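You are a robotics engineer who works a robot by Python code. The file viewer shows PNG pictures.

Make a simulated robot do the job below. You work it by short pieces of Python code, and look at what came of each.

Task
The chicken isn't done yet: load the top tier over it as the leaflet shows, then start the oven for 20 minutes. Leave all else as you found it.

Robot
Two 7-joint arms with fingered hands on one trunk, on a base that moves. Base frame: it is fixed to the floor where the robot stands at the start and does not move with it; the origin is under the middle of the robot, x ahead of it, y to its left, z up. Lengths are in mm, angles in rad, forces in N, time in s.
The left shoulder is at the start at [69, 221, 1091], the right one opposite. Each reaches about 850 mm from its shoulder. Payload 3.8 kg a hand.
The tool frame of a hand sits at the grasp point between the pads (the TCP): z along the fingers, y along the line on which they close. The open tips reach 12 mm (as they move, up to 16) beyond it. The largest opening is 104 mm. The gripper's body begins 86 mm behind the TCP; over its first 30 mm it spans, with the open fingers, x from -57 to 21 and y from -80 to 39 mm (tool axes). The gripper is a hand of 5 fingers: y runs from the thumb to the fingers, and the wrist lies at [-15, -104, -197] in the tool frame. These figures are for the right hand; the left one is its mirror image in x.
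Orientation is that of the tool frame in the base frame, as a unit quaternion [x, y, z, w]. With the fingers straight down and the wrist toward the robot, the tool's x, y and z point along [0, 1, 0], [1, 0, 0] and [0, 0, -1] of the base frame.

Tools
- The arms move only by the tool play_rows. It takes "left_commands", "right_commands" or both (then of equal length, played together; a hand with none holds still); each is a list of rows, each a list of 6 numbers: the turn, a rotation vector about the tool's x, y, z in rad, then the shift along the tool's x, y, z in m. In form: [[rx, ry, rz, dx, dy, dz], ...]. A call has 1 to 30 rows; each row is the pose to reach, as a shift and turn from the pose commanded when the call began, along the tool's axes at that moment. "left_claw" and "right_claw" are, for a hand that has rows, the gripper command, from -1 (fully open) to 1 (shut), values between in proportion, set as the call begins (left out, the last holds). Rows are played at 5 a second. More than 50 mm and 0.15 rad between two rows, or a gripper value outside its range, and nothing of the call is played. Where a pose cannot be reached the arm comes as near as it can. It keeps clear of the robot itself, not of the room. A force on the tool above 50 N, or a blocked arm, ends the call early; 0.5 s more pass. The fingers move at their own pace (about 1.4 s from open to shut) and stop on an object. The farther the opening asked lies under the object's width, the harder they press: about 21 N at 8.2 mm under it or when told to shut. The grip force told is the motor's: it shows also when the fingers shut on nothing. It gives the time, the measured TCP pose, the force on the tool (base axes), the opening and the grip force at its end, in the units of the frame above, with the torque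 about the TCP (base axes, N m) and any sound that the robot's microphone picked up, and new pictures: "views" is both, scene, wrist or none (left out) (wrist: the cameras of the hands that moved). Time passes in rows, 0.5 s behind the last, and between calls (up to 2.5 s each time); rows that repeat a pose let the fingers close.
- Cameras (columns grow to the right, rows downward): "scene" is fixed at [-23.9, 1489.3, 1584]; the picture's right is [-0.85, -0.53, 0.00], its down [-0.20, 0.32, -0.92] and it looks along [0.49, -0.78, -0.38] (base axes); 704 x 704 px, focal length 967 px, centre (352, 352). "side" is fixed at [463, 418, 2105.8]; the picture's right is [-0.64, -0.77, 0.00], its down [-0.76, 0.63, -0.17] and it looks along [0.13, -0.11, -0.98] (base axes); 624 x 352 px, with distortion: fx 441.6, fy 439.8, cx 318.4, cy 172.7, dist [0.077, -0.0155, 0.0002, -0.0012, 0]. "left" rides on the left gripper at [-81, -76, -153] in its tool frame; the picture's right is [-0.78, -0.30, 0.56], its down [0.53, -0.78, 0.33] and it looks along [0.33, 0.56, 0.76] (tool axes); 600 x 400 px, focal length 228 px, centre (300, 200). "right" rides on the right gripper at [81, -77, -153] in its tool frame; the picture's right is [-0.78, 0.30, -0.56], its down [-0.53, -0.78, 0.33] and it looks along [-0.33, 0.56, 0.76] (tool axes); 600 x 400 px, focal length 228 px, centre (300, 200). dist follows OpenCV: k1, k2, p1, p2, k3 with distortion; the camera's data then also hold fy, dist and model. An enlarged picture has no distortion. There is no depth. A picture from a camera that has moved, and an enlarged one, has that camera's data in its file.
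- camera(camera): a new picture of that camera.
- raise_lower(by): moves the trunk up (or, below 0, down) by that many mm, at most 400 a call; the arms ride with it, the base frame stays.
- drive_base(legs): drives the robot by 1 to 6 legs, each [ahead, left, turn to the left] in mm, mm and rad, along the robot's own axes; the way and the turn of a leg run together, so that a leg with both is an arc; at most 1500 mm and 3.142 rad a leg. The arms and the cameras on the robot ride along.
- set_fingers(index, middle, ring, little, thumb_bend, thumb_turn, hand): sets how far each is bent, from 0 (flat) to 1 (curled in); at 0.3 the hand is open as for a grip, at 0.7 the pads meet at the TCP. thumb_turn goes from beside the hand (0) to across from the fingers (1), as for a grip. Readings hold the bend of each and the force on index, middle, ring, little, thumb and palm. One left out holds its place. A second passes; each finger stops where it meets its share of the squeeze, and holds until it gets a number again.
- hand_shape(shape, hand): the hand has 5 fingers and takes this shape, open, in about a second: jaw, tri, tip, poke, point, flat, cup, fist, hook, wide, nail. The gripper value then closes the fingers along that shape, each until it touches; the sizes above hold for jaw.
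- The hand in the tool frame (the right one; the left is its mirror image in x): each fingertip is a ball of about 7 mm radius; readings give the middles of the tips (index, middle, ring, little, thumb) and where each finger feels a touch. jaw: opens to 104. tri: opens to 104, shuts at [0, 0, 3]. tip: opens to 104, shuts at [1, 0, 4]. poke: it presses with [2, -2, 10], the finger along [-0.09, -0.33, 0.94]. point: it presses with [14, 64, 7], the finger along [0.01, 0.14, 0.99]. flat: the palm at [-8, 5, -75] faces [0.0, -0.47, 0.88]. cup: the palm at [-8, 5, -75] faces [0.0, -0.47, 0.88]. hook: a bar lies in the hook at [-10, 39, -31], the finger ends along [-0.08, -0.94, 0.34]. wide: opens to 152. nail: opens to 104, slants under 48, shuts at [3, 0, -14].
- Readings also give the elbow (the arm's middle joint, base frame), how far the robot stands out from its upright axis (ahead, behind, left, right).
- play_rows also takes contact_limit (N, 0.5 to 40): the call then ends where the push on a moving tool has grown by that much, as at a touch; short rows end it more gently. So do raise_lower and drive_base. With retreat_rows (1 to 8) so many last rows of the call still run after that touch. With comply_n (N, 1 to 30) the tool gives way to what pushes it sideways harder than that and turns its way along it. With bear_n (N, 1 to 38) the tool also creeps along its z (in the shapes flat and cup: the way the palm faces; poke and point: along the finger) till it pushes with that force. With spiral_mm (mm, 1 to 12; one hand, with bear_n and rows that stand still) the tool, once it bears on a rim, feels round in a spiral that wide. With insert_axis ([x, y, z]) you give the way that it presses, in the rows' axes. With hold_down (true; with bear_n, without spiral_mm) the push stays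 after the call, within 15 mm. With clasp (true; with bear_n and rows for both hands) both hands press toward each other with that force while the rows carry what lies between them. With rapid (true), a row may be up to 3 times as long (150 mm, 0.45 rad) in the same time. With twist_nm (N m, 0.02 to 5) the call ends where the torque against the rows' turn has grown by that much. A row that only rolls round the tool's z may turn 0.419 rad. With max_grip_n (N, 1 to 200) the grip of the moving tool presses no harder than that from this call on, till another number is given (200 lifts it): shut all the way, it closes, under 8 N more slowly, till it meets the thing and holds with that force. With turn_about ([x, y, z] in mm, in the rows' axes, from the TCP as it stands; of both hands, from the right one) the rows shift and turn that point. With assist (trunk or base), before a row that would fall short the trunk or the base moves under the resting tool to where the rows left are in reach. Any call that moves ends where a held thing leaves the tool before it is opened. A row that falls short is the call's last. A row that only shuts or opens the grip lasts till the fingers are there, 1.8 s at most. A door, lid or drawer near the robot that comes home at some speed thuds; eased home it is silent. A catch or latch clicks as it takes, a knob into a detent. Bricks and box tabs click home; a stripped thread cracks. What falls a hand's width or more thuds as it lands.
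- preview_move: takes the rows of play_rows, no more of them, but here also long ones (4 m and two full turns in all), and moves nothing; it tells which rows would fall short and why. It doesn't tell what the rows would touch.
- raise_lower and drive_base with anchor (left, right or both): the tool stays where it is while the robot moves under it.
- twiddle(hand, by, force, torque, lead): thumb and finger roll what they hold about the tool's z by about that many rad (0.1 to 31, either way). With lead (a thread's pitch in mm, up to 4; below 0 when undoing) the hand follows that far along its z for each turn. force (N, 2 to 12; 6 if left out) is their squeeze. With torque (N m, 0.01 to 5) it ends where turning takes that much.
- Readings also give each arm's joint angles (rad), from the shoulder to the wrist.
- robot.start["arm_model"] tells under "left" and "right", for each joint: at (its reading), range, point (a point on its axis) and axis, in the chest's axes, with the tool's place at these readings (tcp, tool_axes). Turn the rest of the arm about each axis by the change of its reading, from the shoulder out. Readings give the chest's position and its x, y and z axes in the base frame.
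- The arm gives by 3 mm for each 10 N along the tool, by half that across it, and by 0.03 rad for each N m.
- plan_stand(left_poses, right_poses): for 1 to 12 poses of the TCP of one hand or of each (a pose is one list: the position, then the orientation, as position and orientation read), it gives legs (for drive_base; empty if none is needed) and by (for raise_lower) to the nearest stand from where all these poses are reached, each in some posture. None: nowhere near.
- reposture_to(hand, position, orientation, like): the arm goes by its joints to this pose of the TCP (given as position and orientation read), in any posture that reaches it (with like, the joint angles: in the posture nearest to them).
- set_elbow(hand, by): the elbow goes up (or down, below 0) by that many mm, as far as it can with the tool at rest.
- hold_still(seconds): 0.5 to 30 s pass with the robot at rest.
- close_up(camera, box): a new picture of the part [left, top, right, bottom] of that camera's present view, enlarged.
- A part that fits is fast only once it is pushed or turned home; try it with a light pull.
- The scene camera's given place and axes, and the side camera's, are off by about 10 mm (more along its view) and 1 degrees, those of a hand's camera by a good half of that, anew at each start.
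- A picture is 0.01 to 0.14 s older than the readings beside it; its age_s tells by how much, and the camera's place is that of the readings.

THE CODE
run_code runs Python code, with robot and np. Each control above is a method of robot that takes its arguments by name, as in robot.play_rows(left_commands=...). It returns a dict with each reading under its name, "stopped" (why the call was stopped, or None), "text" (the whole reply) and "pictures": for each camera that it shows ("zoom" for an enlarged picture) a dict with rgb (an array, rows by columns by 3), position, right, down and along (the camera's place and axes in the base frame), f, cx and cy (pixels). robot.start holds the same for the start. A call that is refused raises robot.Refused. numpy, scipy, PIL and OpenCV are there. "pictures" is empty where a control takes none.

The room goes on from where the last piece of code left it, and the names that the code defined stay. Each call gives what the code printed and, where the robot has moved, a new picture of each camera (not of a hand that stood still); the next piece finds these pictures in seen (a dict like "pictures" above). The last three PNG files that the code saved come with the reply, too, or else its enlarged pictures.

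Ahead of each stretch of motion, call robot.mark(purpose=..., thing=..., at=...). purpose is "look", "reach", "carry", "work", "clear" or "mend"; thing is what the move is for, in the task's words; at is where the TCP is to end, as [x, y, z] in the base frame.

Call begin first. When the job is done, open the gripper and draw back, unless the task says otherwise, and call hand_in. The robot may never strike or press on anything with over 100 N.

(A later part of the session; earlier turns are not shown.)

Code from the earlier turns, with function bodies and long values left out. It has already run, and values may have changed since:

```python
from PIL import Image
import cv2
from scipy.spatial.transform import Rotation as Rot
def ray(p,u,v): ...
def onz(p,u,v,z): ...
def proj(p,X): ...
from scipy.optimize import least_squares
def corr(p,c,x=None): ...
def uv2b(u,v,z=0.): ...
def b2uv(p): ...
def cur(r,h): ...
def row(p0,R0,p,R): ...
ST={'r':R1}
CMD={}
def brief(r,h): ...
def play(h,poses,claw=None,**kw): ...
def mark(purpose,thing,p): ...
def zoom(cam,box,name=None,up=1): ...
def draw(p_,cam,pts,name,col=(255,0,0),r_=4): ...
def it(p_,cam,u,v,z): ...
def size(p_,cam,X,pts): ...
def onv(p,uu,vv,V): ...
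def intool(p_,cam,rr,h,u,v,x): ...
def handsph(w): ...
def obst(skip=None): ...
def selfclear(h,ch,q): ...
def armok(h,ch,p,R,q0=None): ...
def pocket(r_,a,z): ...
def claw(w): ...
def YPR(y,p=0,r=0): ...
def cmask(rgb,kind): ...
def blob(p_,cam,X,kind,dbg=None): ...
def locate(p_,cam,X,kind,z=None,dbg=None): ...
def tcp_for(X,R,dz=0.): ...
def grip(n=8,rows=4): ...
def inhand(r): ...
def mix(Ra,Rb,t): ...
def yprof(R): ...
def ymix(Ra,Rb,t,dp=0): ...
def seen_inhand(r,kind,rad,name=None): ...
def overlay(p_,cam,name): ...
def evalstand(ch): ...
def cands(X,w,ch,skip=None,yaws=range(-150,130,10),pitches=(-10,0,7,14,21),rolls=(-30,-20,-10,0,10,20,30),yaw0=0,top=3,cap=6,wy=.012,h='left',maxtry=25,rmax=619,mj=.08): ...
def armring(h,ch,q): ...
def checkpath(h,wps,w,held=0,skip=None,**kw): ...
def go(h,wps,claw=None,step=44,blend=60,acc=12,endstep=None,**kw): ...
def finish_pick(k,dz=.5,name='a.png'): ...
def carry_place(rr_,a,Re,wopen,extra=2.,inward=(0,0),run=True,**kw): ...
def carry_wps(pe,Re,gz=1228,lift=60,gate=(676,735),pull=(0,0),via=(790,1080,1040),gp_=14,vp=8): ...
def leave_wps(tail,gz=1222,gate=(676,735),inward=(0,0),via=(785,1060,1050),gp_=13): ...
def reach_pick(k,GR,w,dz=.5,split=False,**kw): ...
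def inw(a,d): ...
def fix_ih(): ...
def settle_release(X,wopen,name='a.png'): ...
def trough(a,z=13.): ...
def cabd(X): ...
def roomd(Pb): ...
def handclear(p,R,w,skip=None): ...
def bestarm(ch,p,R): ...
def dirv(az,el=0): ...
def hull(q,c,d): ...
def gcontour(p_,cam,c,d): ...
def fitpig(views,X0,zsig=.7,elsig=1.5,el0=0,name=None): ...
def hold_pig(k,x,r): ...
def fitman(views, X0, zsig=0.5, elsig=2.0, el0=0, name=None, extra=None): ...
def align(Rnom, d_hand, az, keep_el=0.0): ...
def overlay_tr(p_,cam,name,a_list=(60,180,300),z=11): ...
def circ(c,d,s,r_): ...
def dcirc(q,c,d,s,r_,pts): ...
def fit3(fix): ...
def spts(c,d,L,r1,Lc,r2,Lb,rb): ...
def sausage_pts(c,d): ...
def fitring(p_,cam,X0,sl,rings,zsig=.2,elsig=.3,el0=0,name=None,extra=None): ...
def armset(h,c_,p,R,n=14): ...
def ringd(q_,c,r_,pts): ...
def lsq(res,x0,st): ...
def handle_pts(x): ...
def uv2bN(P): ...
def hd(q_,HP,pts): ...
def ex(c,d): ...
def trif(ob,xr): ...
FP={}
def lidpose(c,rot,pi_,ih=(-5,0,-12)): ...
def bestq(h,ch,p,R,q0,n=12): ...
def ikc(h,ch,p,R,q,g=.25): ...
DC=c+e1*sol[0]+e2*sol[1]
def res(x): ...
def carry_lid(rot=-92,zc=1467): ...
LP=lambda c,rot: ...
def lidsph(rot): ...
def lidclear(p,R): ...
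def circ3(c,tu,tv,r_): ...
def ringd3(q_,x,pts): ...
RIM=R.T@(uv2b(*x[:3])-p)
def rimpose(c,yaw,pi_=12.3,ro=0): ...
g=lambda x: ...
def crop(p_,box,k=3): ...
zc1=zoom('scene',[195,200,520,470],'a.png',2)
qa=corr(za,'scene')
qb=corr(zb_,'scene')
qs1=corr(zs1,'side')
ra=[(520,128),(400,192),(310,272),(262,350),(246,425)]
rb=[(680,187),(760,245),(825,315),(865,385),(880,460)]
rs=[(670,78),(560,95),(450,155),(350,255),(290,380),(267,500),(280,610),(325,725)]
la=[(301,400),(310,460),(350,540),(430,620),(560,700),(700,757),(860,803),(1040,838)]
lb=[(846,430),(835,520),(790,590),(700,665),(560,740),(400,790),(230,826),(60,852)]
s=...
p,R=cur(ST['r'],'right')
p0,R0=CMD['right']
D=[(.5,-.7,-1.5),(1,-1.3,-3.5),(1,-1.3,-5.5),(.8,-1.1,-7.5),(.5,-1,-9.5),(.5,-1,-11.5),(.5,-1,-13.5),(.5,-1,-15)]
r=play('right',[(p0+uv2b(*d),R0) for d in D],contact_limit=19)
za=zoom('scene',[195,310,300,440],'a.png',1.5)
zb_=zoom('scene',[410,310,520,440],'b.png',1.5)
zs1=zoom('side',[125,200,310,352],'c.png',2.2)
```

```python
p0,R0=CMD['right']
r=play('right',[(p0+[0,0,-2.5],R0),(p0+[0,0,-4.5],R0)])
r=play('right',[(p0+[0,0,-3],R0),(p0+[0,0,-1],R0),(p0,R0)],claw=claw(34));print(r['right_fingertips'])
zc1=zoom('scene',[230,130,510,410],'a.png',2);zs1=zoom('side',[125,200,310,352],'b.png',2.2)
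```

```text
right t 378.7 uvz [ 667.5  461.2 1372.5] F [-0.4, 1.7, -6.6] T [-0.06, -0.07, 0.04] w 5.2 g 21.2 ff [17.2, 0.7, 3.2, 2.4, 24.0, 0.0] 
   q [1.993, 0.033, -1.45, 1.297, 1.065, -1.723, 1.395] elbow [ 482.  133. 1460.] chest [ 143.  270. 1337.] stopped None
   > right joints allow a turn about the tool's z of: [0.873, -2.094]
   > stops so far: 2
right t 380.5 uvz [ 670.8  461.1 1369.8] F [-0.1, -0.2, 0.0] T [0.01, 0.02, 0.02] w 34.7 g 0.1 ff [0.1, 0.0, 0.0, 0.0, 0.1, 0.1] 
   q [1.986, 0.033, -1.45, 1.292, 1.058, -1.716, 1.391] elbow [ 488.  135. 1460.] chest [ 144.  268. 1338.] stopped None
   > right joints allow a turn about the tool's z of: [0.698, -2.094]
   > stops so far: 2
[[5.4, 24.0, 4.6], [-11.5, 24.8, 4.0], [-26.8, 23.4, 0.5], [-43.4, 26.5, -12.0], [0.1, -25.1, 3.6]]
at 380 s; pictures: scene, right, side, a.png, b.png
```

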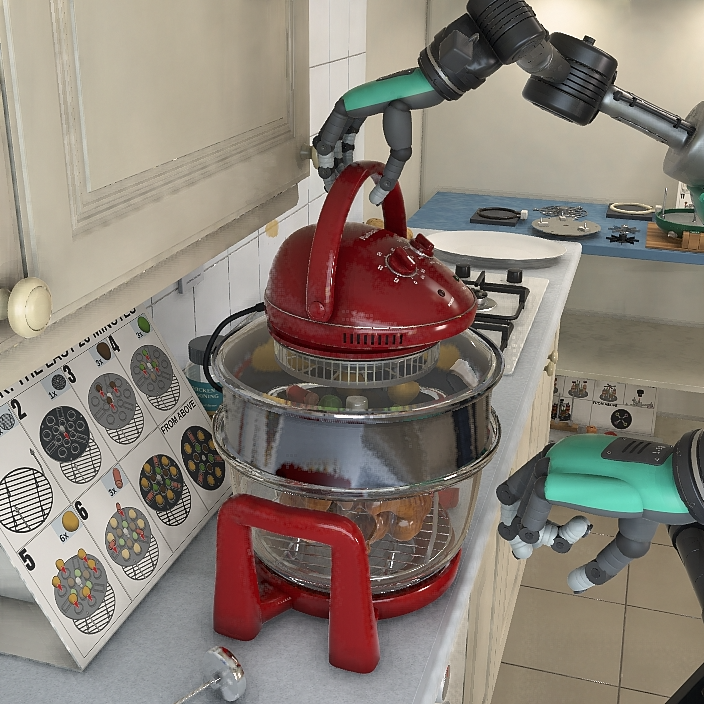

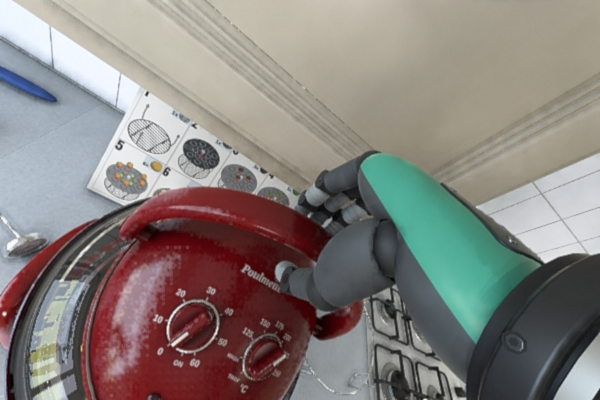

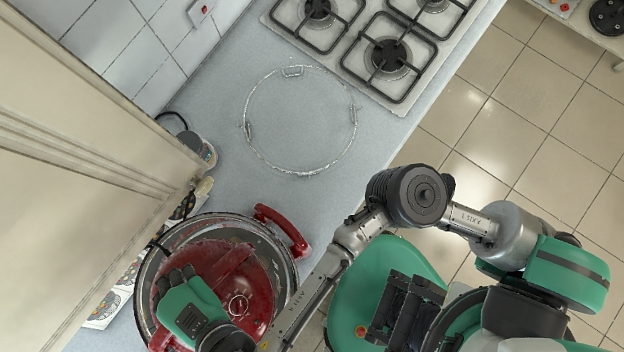

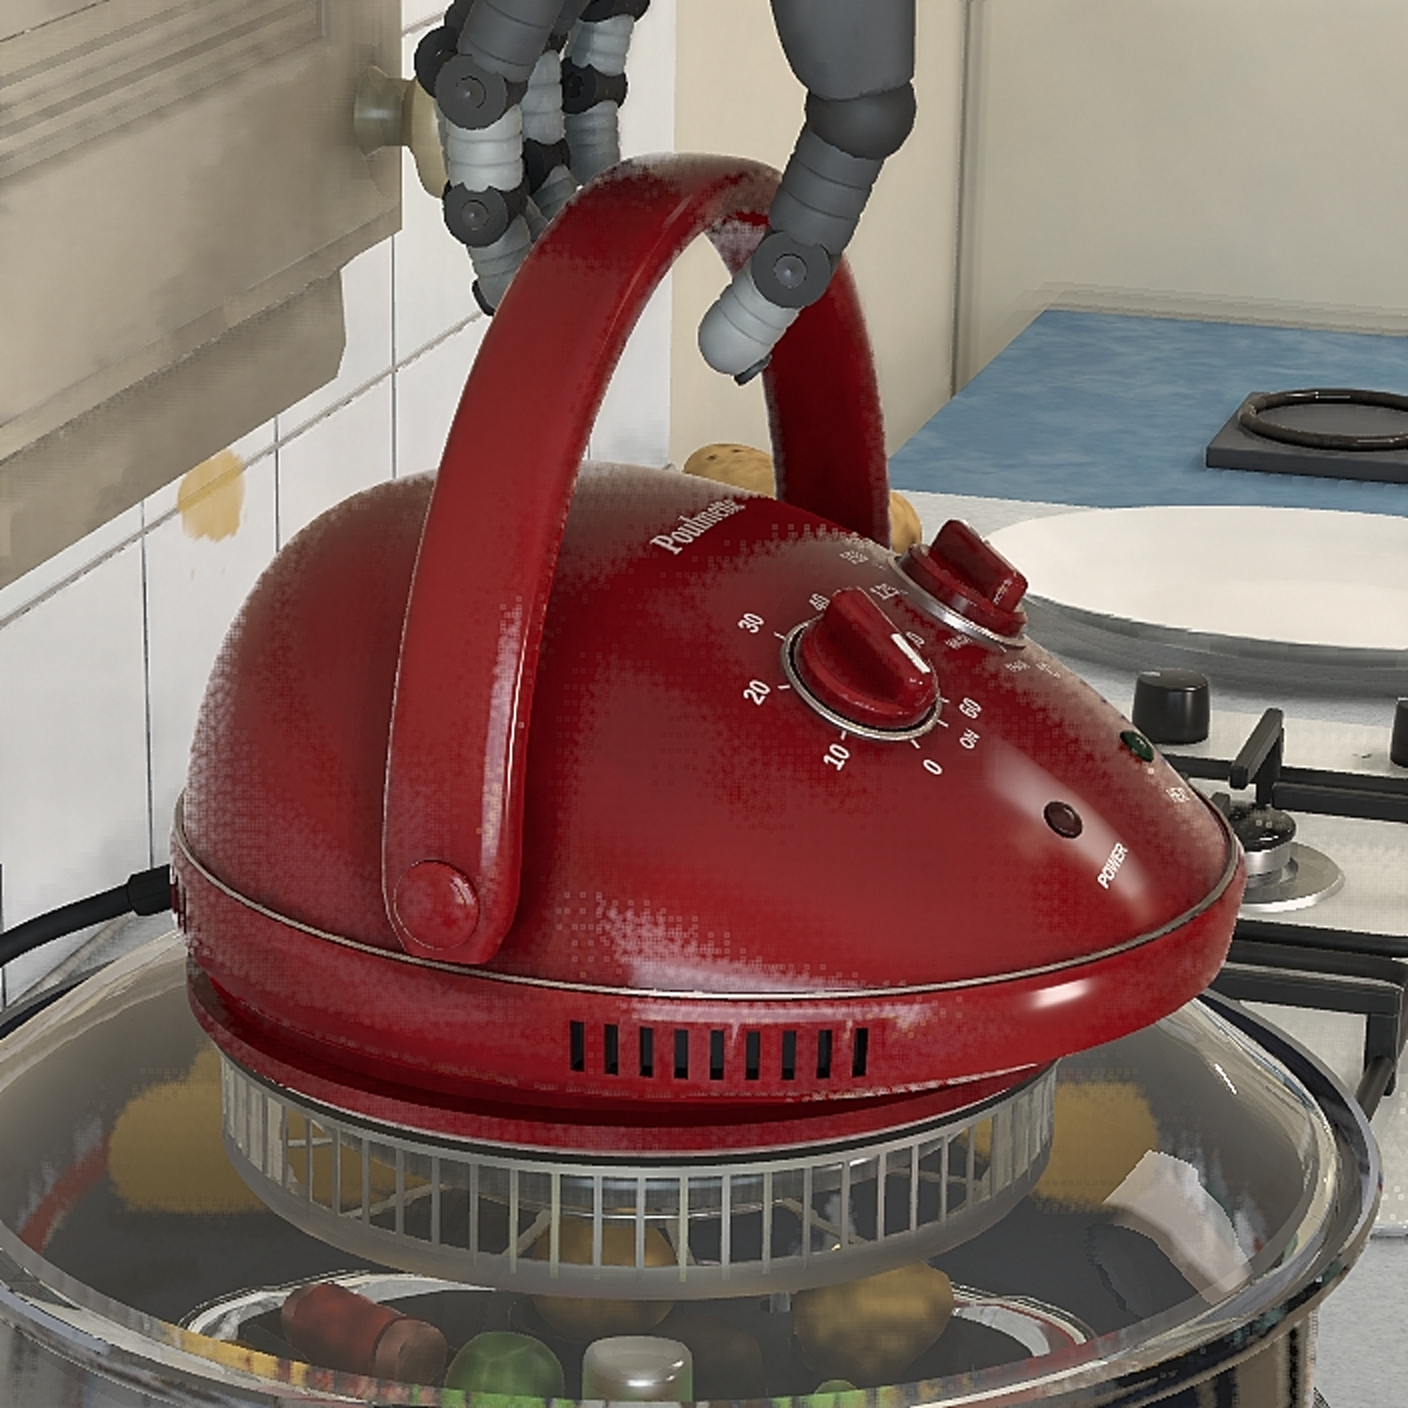

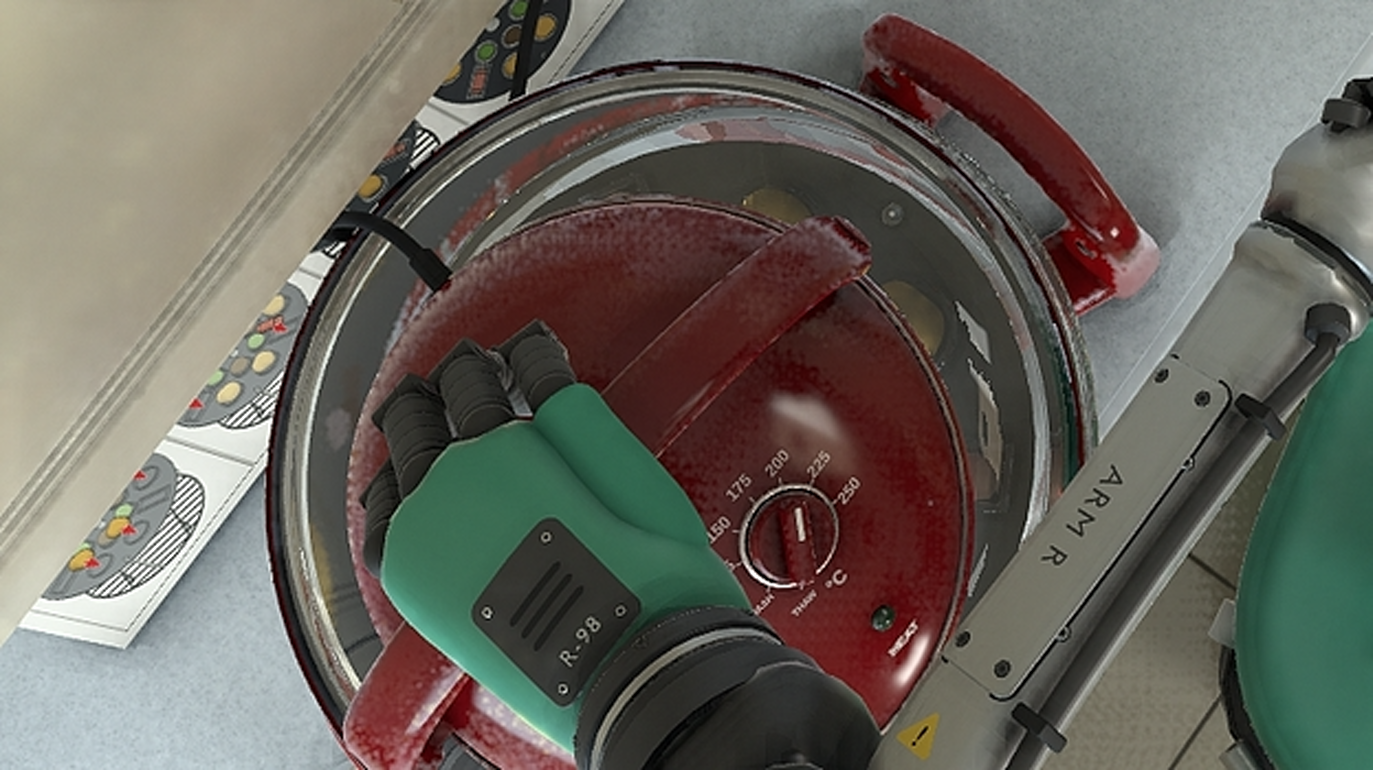

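```python
L0=np.array([789.5,11,1060.3]);hr=zoom('right',[140,280,300,400],'a.png',2);qc1=corr(zc1,'scene');qs1=corr(zs1,'side')
OB=[(qc1,k,uv_) for k,uv_ in dict(t30=(779,637),t20=(784,687),t10=(843,736),t0=(915,744),t60=(946,702),power=(1062,819),heat=(1136,744),cap=(435,905),tmark=(911,654)).items()]+[(qs1,k,uv_) for k,uv_ in dict(heat=(881,617),Tmark=(799,523),cord=(443,284)).items()]
def LT(x,P): return Rot.from_euler('xyz',[x[4],x[5],x[3]],degrees=True).apply(np.array(P,float)-L0)+x[:3]
def res(x):
    o=[]
    for q_,k,uv_ in OB:
        X_=uv2b(*LT(x,FP[k]));o+=list((proj(q_,X_)-uv_)*np.linalg.norm(X_-q_['position'])/q_['f']/(2 if k in('cap','cord') else .6))
    return o+list(x[4:]/.7)
s=least_squares(res,[665,461,1273,-92,0,0]);LX=s.x;print(LX.round(1),np.round(s.fun,1))
print('timer',LT(LX,DC).round(1),'bar',LT(LX,[789.7,10,1178.5]).round(1));p,R=cur(ST['r'],'right');print('bar in tool',(R.T@(uv2b(*LT(LX,[789.7,10,1178.5]))-p)).round(1))
```

```text
[ 664.5  458.5 1274.3  -94.5    0.6   -0. ] [ 0.1 -0.2 -0.2  0.5 -0.1  0.1  0.3  0.8 -0.7 -1.6 -0.   0.3 -0.3  0.4  0.4 -0.4 -0.5 -0.5  0.6 -0.6  0.2  0.7  1.4  1.7  0.9 -0. ]
timer [ 609.6  494.6 1300.1] bar [ 662.2  458.5 1392.5]
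bar in tool [ -2.9  -3.3 -24. ]
at 380 s; pictures: a.png
```

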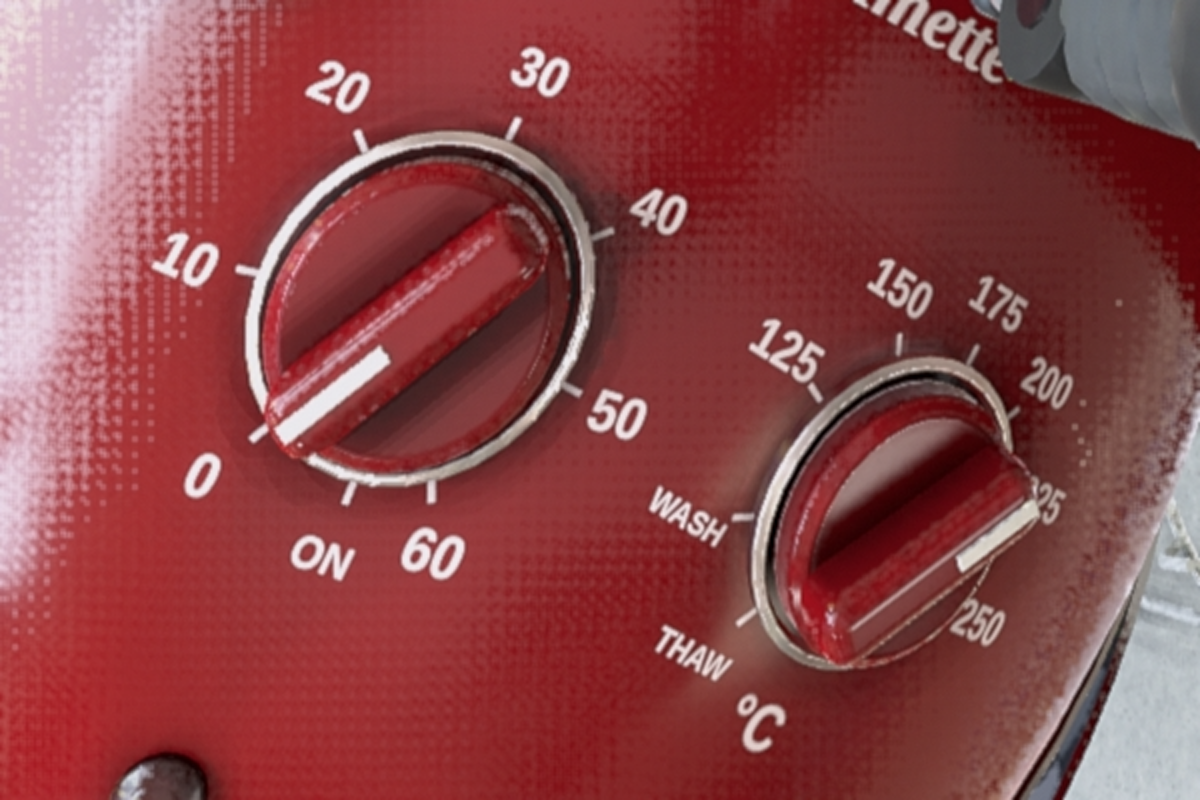

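```python
import inspect
zoom('scene',[230,130,510,410],'a.png',3)
zoom('side',[125,200,310,352],'b.png',4)
print(LX, CMD)
```

```text
[ 664.475  458.472 1274.269  -94.548    0.604   -0.024] {'left': (array([ 174.668,  909.116, 1200.   ]), array([[ 0.08 ,  0.937,  0.341],
       [ 0.997, -0.075, -0.027],
       [ 0.   ,  0.342, -0.94 ]])), 'right': (array([ 521.4,  622.2, 1372.9]), array([[-0.233,  0.95 ,  0.209],
       [ 0.973,  0.228,  0.047],
       [-0.003,  0.215, -0.977]]))}
at 380 s; pictures: none, as the robot has not moved
```

View /tmp

```text
4.0K	/tmp
```

```python
import os
print(os.getcwd(), os.listdir('.')[:20])
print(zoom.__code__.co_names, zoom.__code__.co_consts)
z1=zoom('scene',[230,130,510,410],'s1.png',1)
z2=zoom('side',[125,200,310,352],'s2.png',1)
print(type(z1))
```

```text
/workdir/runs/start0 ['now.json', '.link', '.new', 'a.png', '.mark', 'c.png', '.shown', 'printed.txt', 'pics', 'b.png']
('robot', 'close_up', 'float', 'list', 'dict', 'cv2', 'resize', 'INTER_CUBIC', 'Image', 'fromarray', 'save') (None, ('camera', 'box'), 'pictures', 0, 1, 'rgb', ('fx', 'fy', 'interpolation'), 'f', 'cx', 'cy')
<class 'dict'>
at 380 s; pictures: s1.png, s2.png
```

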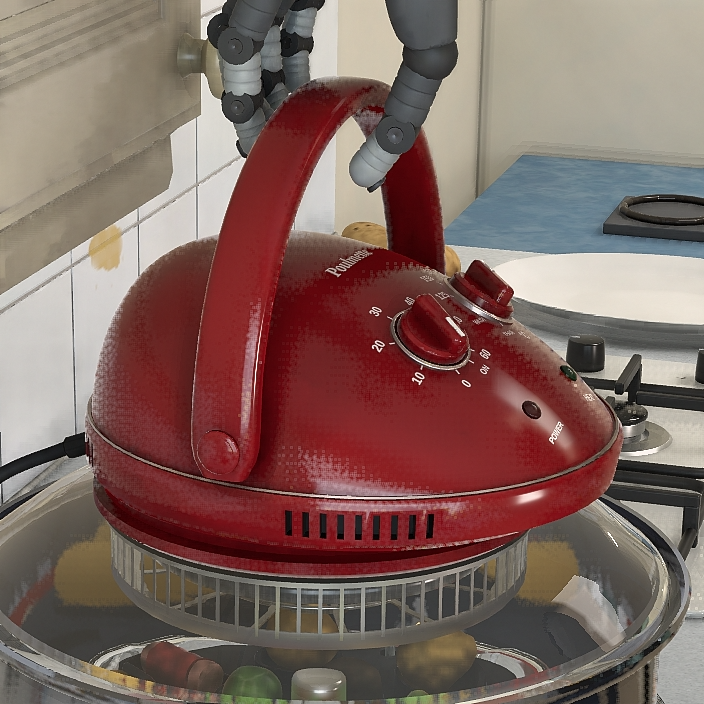

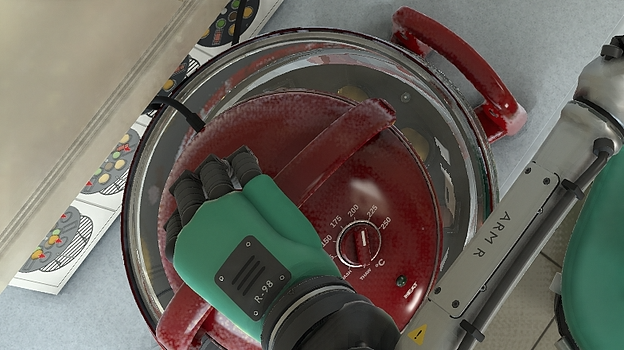

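```python
a=robot.camera(camera='scene')['pictures']['scene']
Image.fromarray(a['rgb']).save('s0.png')
b=robot.camera(camera='side')['pictures']['side']
Image.fromarray(cv2.resize(b['rgb'],None,fx=2,fy=2,interpolation=cv2.INTER_CUBIC)).save('s1.png')
c=robot.camera(camera='right')['pictures']['right']
Image.fromarray(cv2.resize(c['rgb'],None,fx=2,fy=2,interpolation=cv2.INTER_CUBIC)).save('s2.png')
r=ST['r']; print(r['text'])
```

```text
time_s: 380.5
left_position: [174.8, 908.1, 1200.6]
left_orientation: [0.724, 0.667, 0.117, 0.128]
left_ft_force: [0.3, 0.1, 0.7]
left_wrist_torque: [0.0, 0.02, -0.03]
left_grip_width: 29.1
left_gripper_force: 0.0
left_shape: tri
left_bend: [0.6, 0.6, 0.95, 0.96, 0.58, 1.0]
left_finger forces: [0.1, 0.0, 0.0, 0.0, 0.0, 0.1]
left_fingertips: [[-8.3, 21.1, 4.6], [8.3, 20.8, 4.0], [25.0, -6.8, -55.0], [36.0, -7.7, -61.7], [0.1, -21.7, 3.2]]
left_joint angles: [1.391, 2.063, -1.426, 1.833, 2.505, -0.908, -1.112]
left_elbow: [-220.7, 705.1, 1362.6]
right_position: [524.1, 622.8, 1369.8]
right_orientation: [0.615, 0.781, 0.086, 0.068]
right_ft_force: [-0.1, -0.2, 0.0]
right_wrist_torque: [0.01, 0.02, 0.02]
right_grip_width: 34.7
right_gripper_force: 0.1
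right_shape: jaw
right_bend: [0.57, 0.57, 0.57, 0.57, 0.56, 1.0]
right_finger forces: [0.1, 0.0, 0.0, 0.0, 0.1, 0.1]
right_fingertips: [[5.4, 24.0, 4.6], [-11.5, 24.8, 4.0], [-26.8, 23.4, 0.5], [-43.4, 26.5, -12.0], [0.1, -25.1, 3.6]]
right_joint angles: [1.986, 0.033, -1.45, 1.292, 1.058, -1.716, 1.391]
right_elbow: [434.2, 259.8, 1459.5]
right joints allow a turn about the tool's z of: [0.698, -2.094]
trunk travel left (down, up): [-406.0, 50.0]
robot x, y, heading: [89.9, 310.7, 0.476]
stands out: [580.0, 392.0, 657.0, 332.0]
chest position: [67.1, 296.6, 1338.0]
chest axes: [[0.8887, 0.4585, -0.0079], [-0.4585, 0.8887, -0.0002], [0.0069, 0.0038, 1.0]]
stops so far: 2
at 380 s; pictures: s0.png, s1.png, s2.png
```

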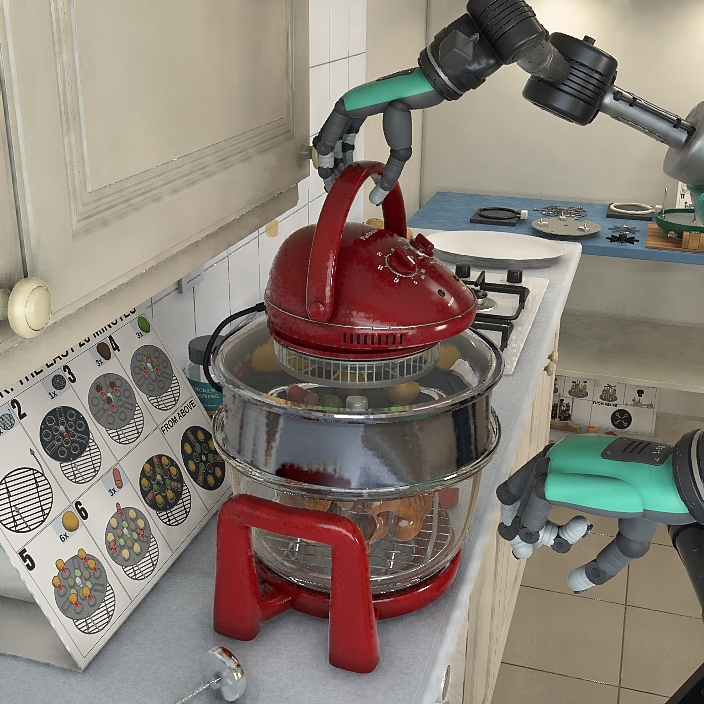

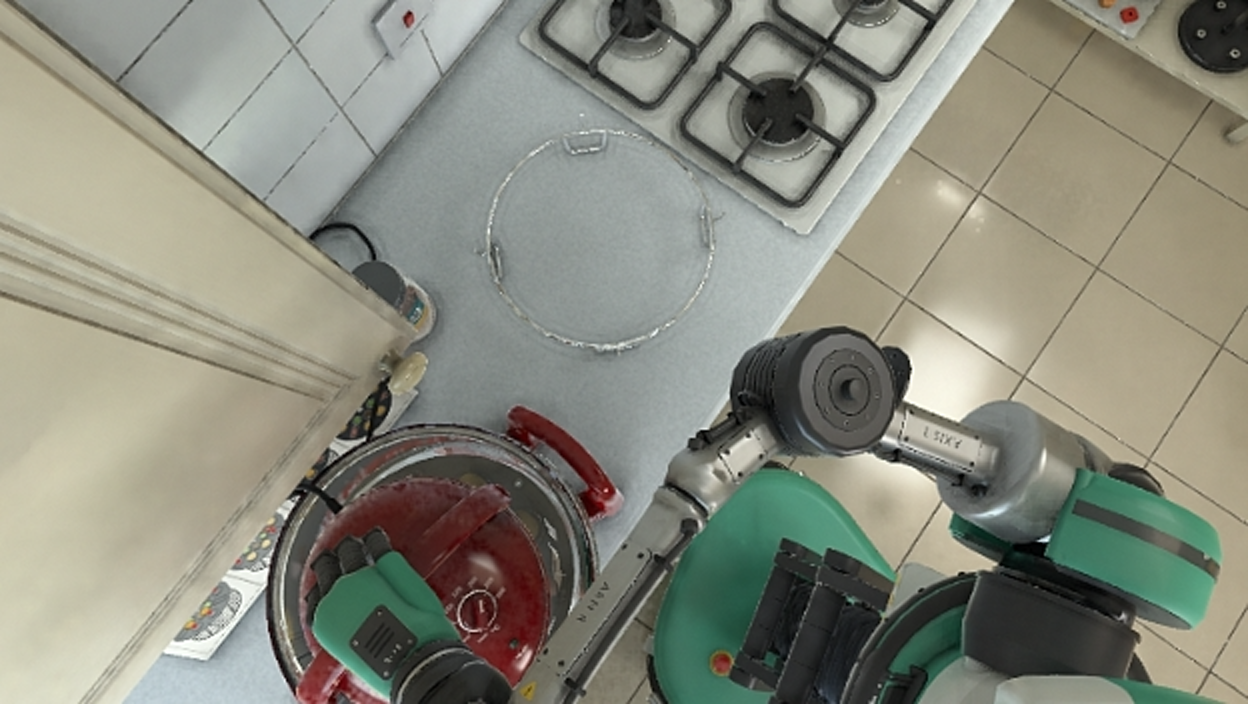

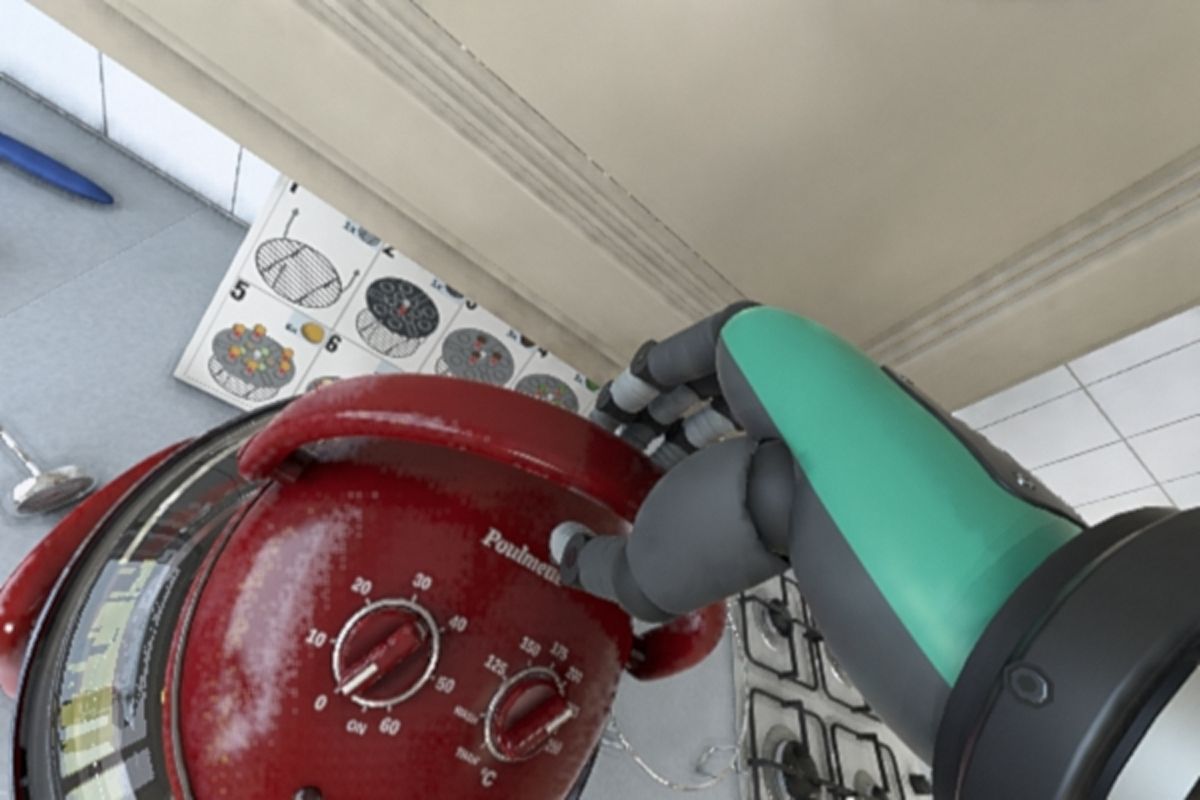

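```python
Hh=np.array([664.5,458.5,1274.3]); azf=np.radians(-4.5)
fF=np.array([np.cos(azf),np.sin(azf),0]); fL=np.array([-np.sin(azf),np.cos(azf),0]); eZ=np.array([0,0,1.])
def HB(th,lat=0,rad=118):
    t=np.radians(th); return Hh+lat*fL+rad*(np.sin(t)*fF+np.cos(t)*eZ)
def U2B(P): return uv2b(*P)
p0,R0=CMD['right']; pm,Rm=cur(ST['r'],'right')
print(b2uv(p0),b2uv(pm),yprof(R0),yprof(Rm))
print('bar in tool',Rm.T@(U2B(HB(-1.2))-pm))
off=p0-pm
poses=[]
for k,th in enumerate(np.linspace(-1.2,34,13)[1:]):
    s=(k+1)/12
    R=YPR(-2,12.3+(30-12.3)*s,0)
    bt=np.array([-2.5,-3-2.5*min(1,3*s),-24+13*s])
    p=U2B(HB(th))-R@bt+off
    poses.append((p,R))
    print(round(th,1),np.round(b2uv(p),1))
rows=[row(p0,R0,p,R) for p,R in poses]
print(robot.preview_move(right_commands=rows)['text'])
S=handsph(34); print(type(S), np.shape(S) if not isinstance(S,tuple) else [np.shape(x) for x in S])
print(checkpath('right',[poses[5],poses[-1]],34))
```

```text
[ 668.01   461.253 1372.9  ] [ 670.772  461.114 1369.8  ] [-1.923 12.401 -0.16 ] [-1.847 12.587 -0.026]
bar in tool [ -2.711  -3.547 -23.818]
1.7 [ 674.4  460.5 1374. ]
4.7 [ 681.2  460.  1375.1]
7.6 [ 688.   459.5 1375.9]
10.5 [ 694.7  459.  1376.4]
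13.5 [ 700.6  458.6 1376.5]
16.4 [ 706.5  458.1 1376.3]
19.3 [ 712.2  457.7 1375.7]
22.3 [ 717.7  457.2 1374.8]
25.2 [ 723.   456.8 1373.7]
28.1 [ 728.2  456.4 1372.2]
31.1 [ 733.1  456.  1370.5]
34.0 [ 737.9  455.6 1368.5]
every row is in reach
right fingertips at the last pose, as now bent (base frame): [[613.0, 647.0, 1376.0], [617.0, 630.0, 1376.0], [620.0, 614.0, 1378.0], [619.0, 597.0, 1390.0], [573.0, 631.0, 1352.0]]
<class 'numpy.ndarray'> (50, 4)
{'counter': (441, 5), 'cab': (16, 5), 'knobs': (99, 5), 'ring': (192, 5), 'items': (223, 5), 'handleL': (316, 5), 'sill': (865, 0), 'self': (113, 0), 'armcab': (1, 5), 'armring': (246, 5), 'ik': (0, 5)}
6 rows: every row is in reach
True
at 380 s; pictures: scene, side
```

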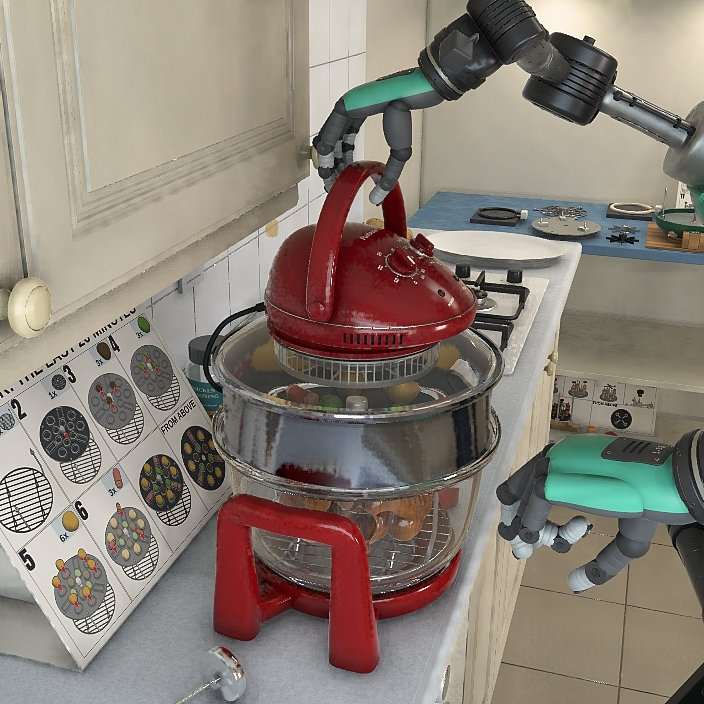

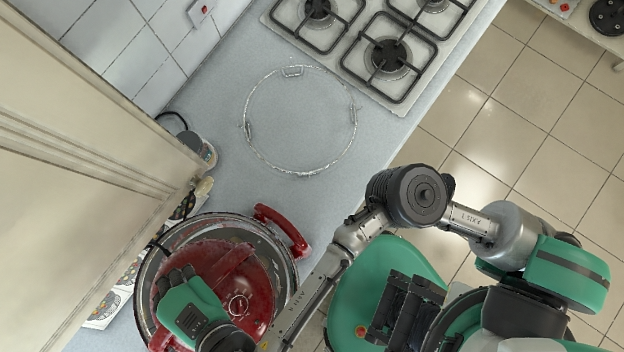

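```python
mark('work','oven lid handle',poses[-1][0])
r=play('right',poses,contact_limit=6)
brief(r,'right'); print(r['stopped'], r['right_ft_force'], r['right_finger forces'])
z1=zoom('scene',[230,130,510,410],'s1.png',1)
z2=zoom('side',[125,200,310,352],'s2.png',1)
```

```text
right t 383.8 uvz [ 741.   456.  1367.1] F [0.0, -0.9, 0.6] T [0.01, -0.01, 0.02] w 34.3 g 0.0 ff [0.0, 0.1, 0.1, 0.1, 0.6, 0.0] 
   q [1.976, 0.07, -1.616, 1.328, 0.792, -1.541, 1.471] elbow [ 495.  127. 1446.] chest [ 144.  269. 1336.] stopped None
   > right joints allow a turn about the tool's z of: [0.873, -2.094]
   > stops so far: 2
right t 383.8 uvz [ 741.   456.  1367.1] F [0.0, -0.9, 0.6] T [0.01, -0.01, 0.02] w 34.3 g 0.0 ff [0.0, 0.1, 0.1, 0.1, 0.6, 0.0] 
   q [1.976, 0.07, -1.616, 1.328, 0.792, -1.541, 1.471] elbow [ 495.  127. 1446.] chest [ 144.  269. 1336.] stopped None
   > right joints allow a turn about the tool's z of: [0.873, -2.094]
   > stops so far: 2
None [0.0, -0.9, 0.6] [0.0, 0.1, 0.1, 0.1, 0.6, 0.0]
at 384 s; pictures: scene, right, side, s1.png, s2.png
```

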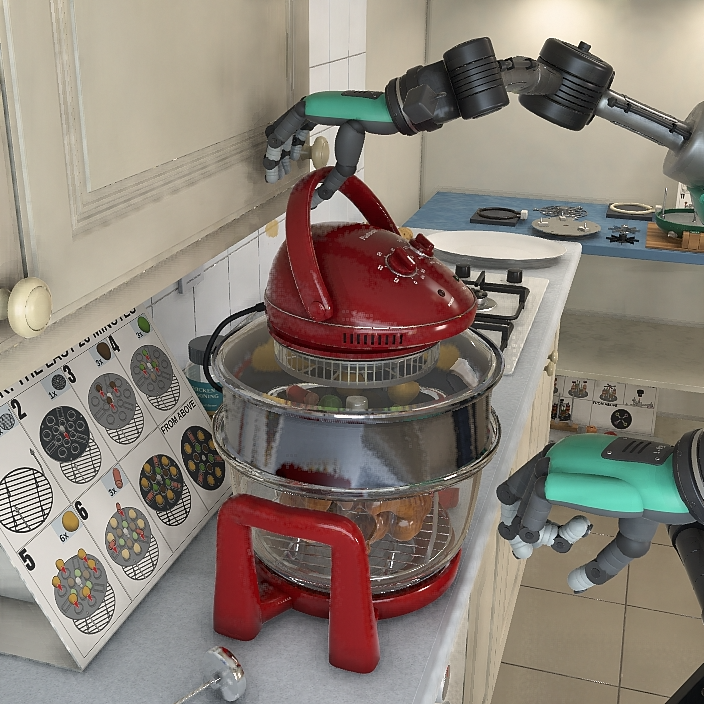

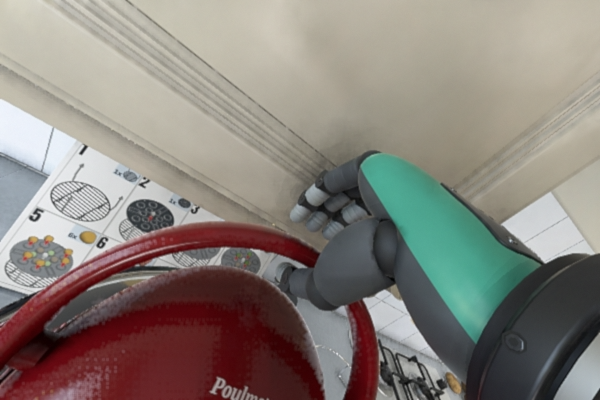

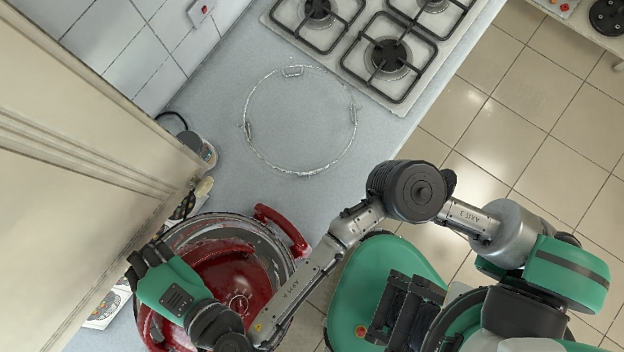

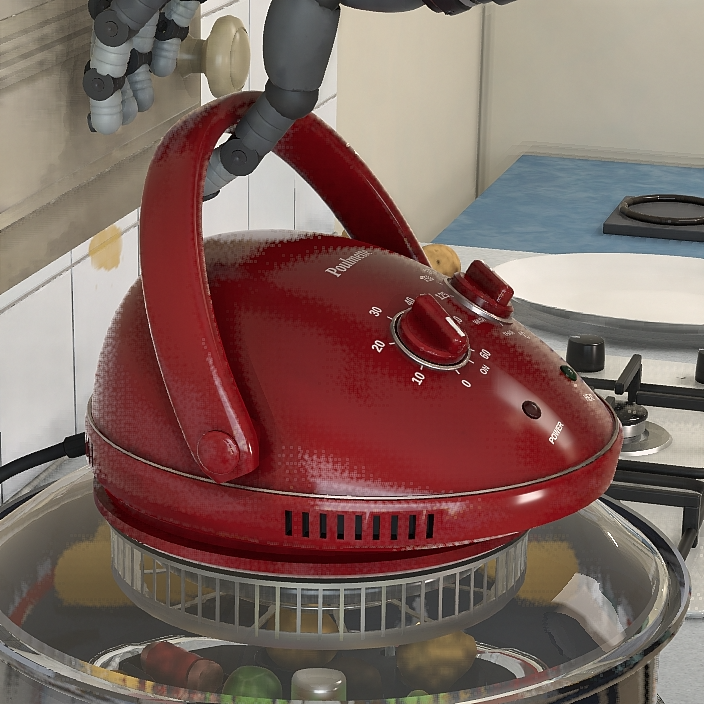

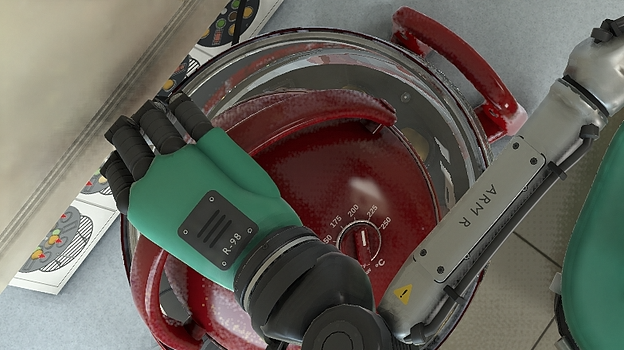

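```python
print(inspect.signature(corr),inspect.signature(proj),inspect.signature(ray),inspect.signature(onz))
zr=zoom('right',[0,150,450,400],None,2)
zs=zoom('scene',[230,130,510,410],None,1)
zt=zoom('side',[125,200,310,352],None,2)
def ov(z,cam,sets,name):
    im=z['rgb'].copy()
    for P,col in sets:
        for p in P:
            x,y=proj(z,U2B(p))[:2]
            if abs(x)<3000 and abs(y)<3000: cv2.circle(im,(int(round(x)),int(round(y))),1,col,-1)
    Image.fromarray(im).save(name)
print(zr.keys())
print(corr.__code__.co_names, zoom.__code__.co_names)
print(FP.keys() if hasattr(FP,'keys') else FP)
for k in FP: print(k,np.round(LT(LX,np.array(FP[k])),1))
```

```text
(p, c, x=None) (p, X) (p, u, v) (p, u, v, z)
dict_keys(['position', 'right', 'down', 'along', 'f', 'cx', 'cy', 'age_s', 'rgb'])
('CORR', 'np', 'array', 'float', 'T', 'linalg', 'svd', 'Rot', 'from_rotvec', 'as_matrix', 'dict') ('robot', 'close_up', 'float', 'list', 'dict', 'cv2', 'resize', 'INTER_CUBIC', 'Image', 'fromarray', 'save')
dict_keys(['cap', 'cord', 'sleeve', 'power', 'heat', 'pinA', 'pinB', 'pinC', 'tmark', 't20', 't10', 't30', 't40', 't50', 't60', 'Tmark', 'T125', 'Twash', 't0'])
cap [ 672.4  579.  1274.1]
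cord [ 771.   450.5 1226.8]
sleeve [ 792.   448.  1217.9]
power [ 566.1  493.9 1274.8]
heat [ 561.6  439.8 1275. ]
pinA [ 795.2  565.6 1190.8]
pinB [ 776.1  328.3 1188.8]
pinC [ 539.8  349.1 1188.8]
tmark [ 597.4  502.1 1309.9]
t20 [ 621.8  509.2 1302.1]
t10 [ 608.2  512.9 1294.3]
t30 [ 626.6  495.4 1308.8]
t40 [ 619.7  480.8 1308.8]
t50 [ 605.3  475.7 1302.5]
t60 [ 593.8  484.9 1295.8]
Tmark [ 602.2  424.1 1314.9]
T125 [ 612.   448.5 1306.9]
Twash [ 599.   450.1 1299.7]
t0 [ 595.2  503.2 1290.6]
at 384 s; pictures: 573_zoom.png, 574_zoom.png, 575_zoom.png
```

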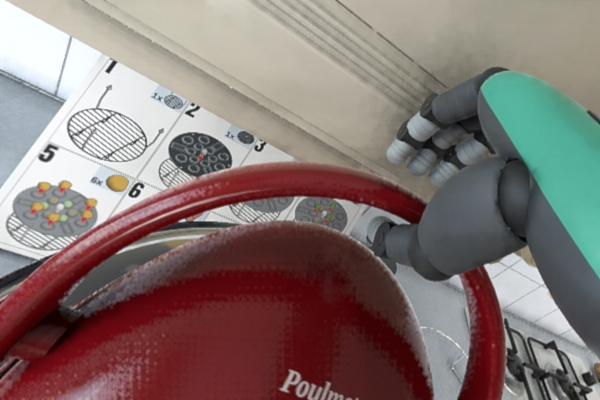

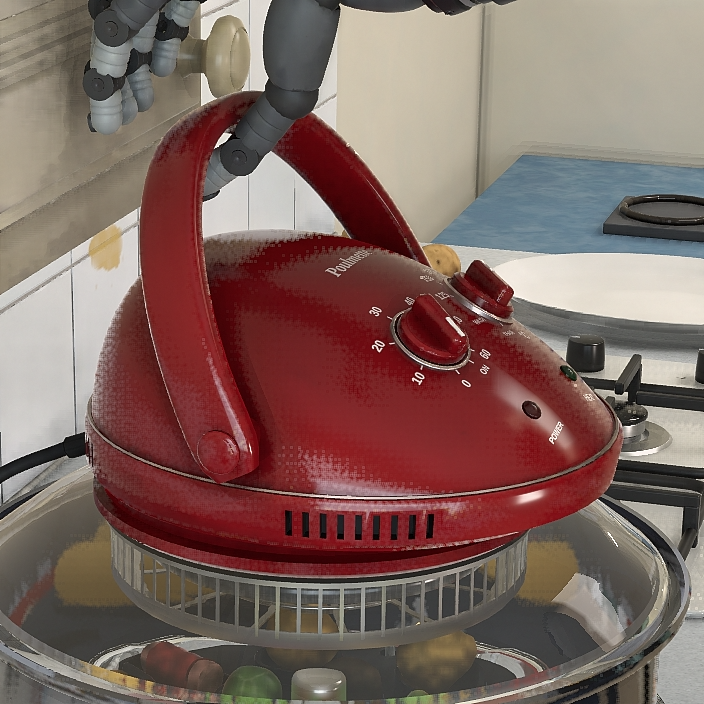

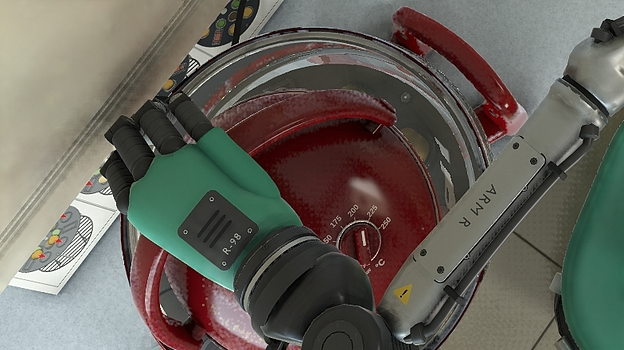

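```python
zr=corr(zoom('right',[0,100,450,400],None,2),'right')
zs=corr(zoom('scene',[230,130,510,410],None,1.5),'scene')
zt=corr(zoom('side',[125,200,310,352],None,2),'side')
def harc(th,a=116,b=118,dt=0,dr=0,n=80):
    t=np.radians(th); e=np.sin(t)*fF+np.cos(t)*eZ; tg=np.cos(t)*fF-np.sin(t)*eZ
    return [Hh+(a+dr)*np.cos(s)*fL+(b+dr)*np.sin(s)*e+dt*tg for s in np.linspace(0,np.pi,n)]
th0=32
sets=[(harc(th0,dt=dt,dr=dr),c) for dt,dr,c in [(-12,5,(255,255,0)),(-12,-5,(0,255,0)),(12,5,(0,255,255)),(12,-5,(255,0,255))]]
def dome(a=105,b=105,c=72,z0=-12):
    P=[]
    for el in [0,15,30,45,60,75]:
        for az in np.arange(0,360,4):
            e=np.radians(el);A=np.radians(az)
            P.append(Hh+a*np.cos(e)*np.cos(A)*fF+b*np.cos(e)*np.sin(A)*fL+(z0+c*np.sin(e))*eZ)
    return P
sets.append((dome(),(255,255,255)))
ov(zr,'right',sets,'s0.png');ov(zs,'scene',sets,'s1.png');ov(zt,'side',sets,'s2.png')
```

```text
at 384 s; pictures: s0.png, s1.png, s2.png
```

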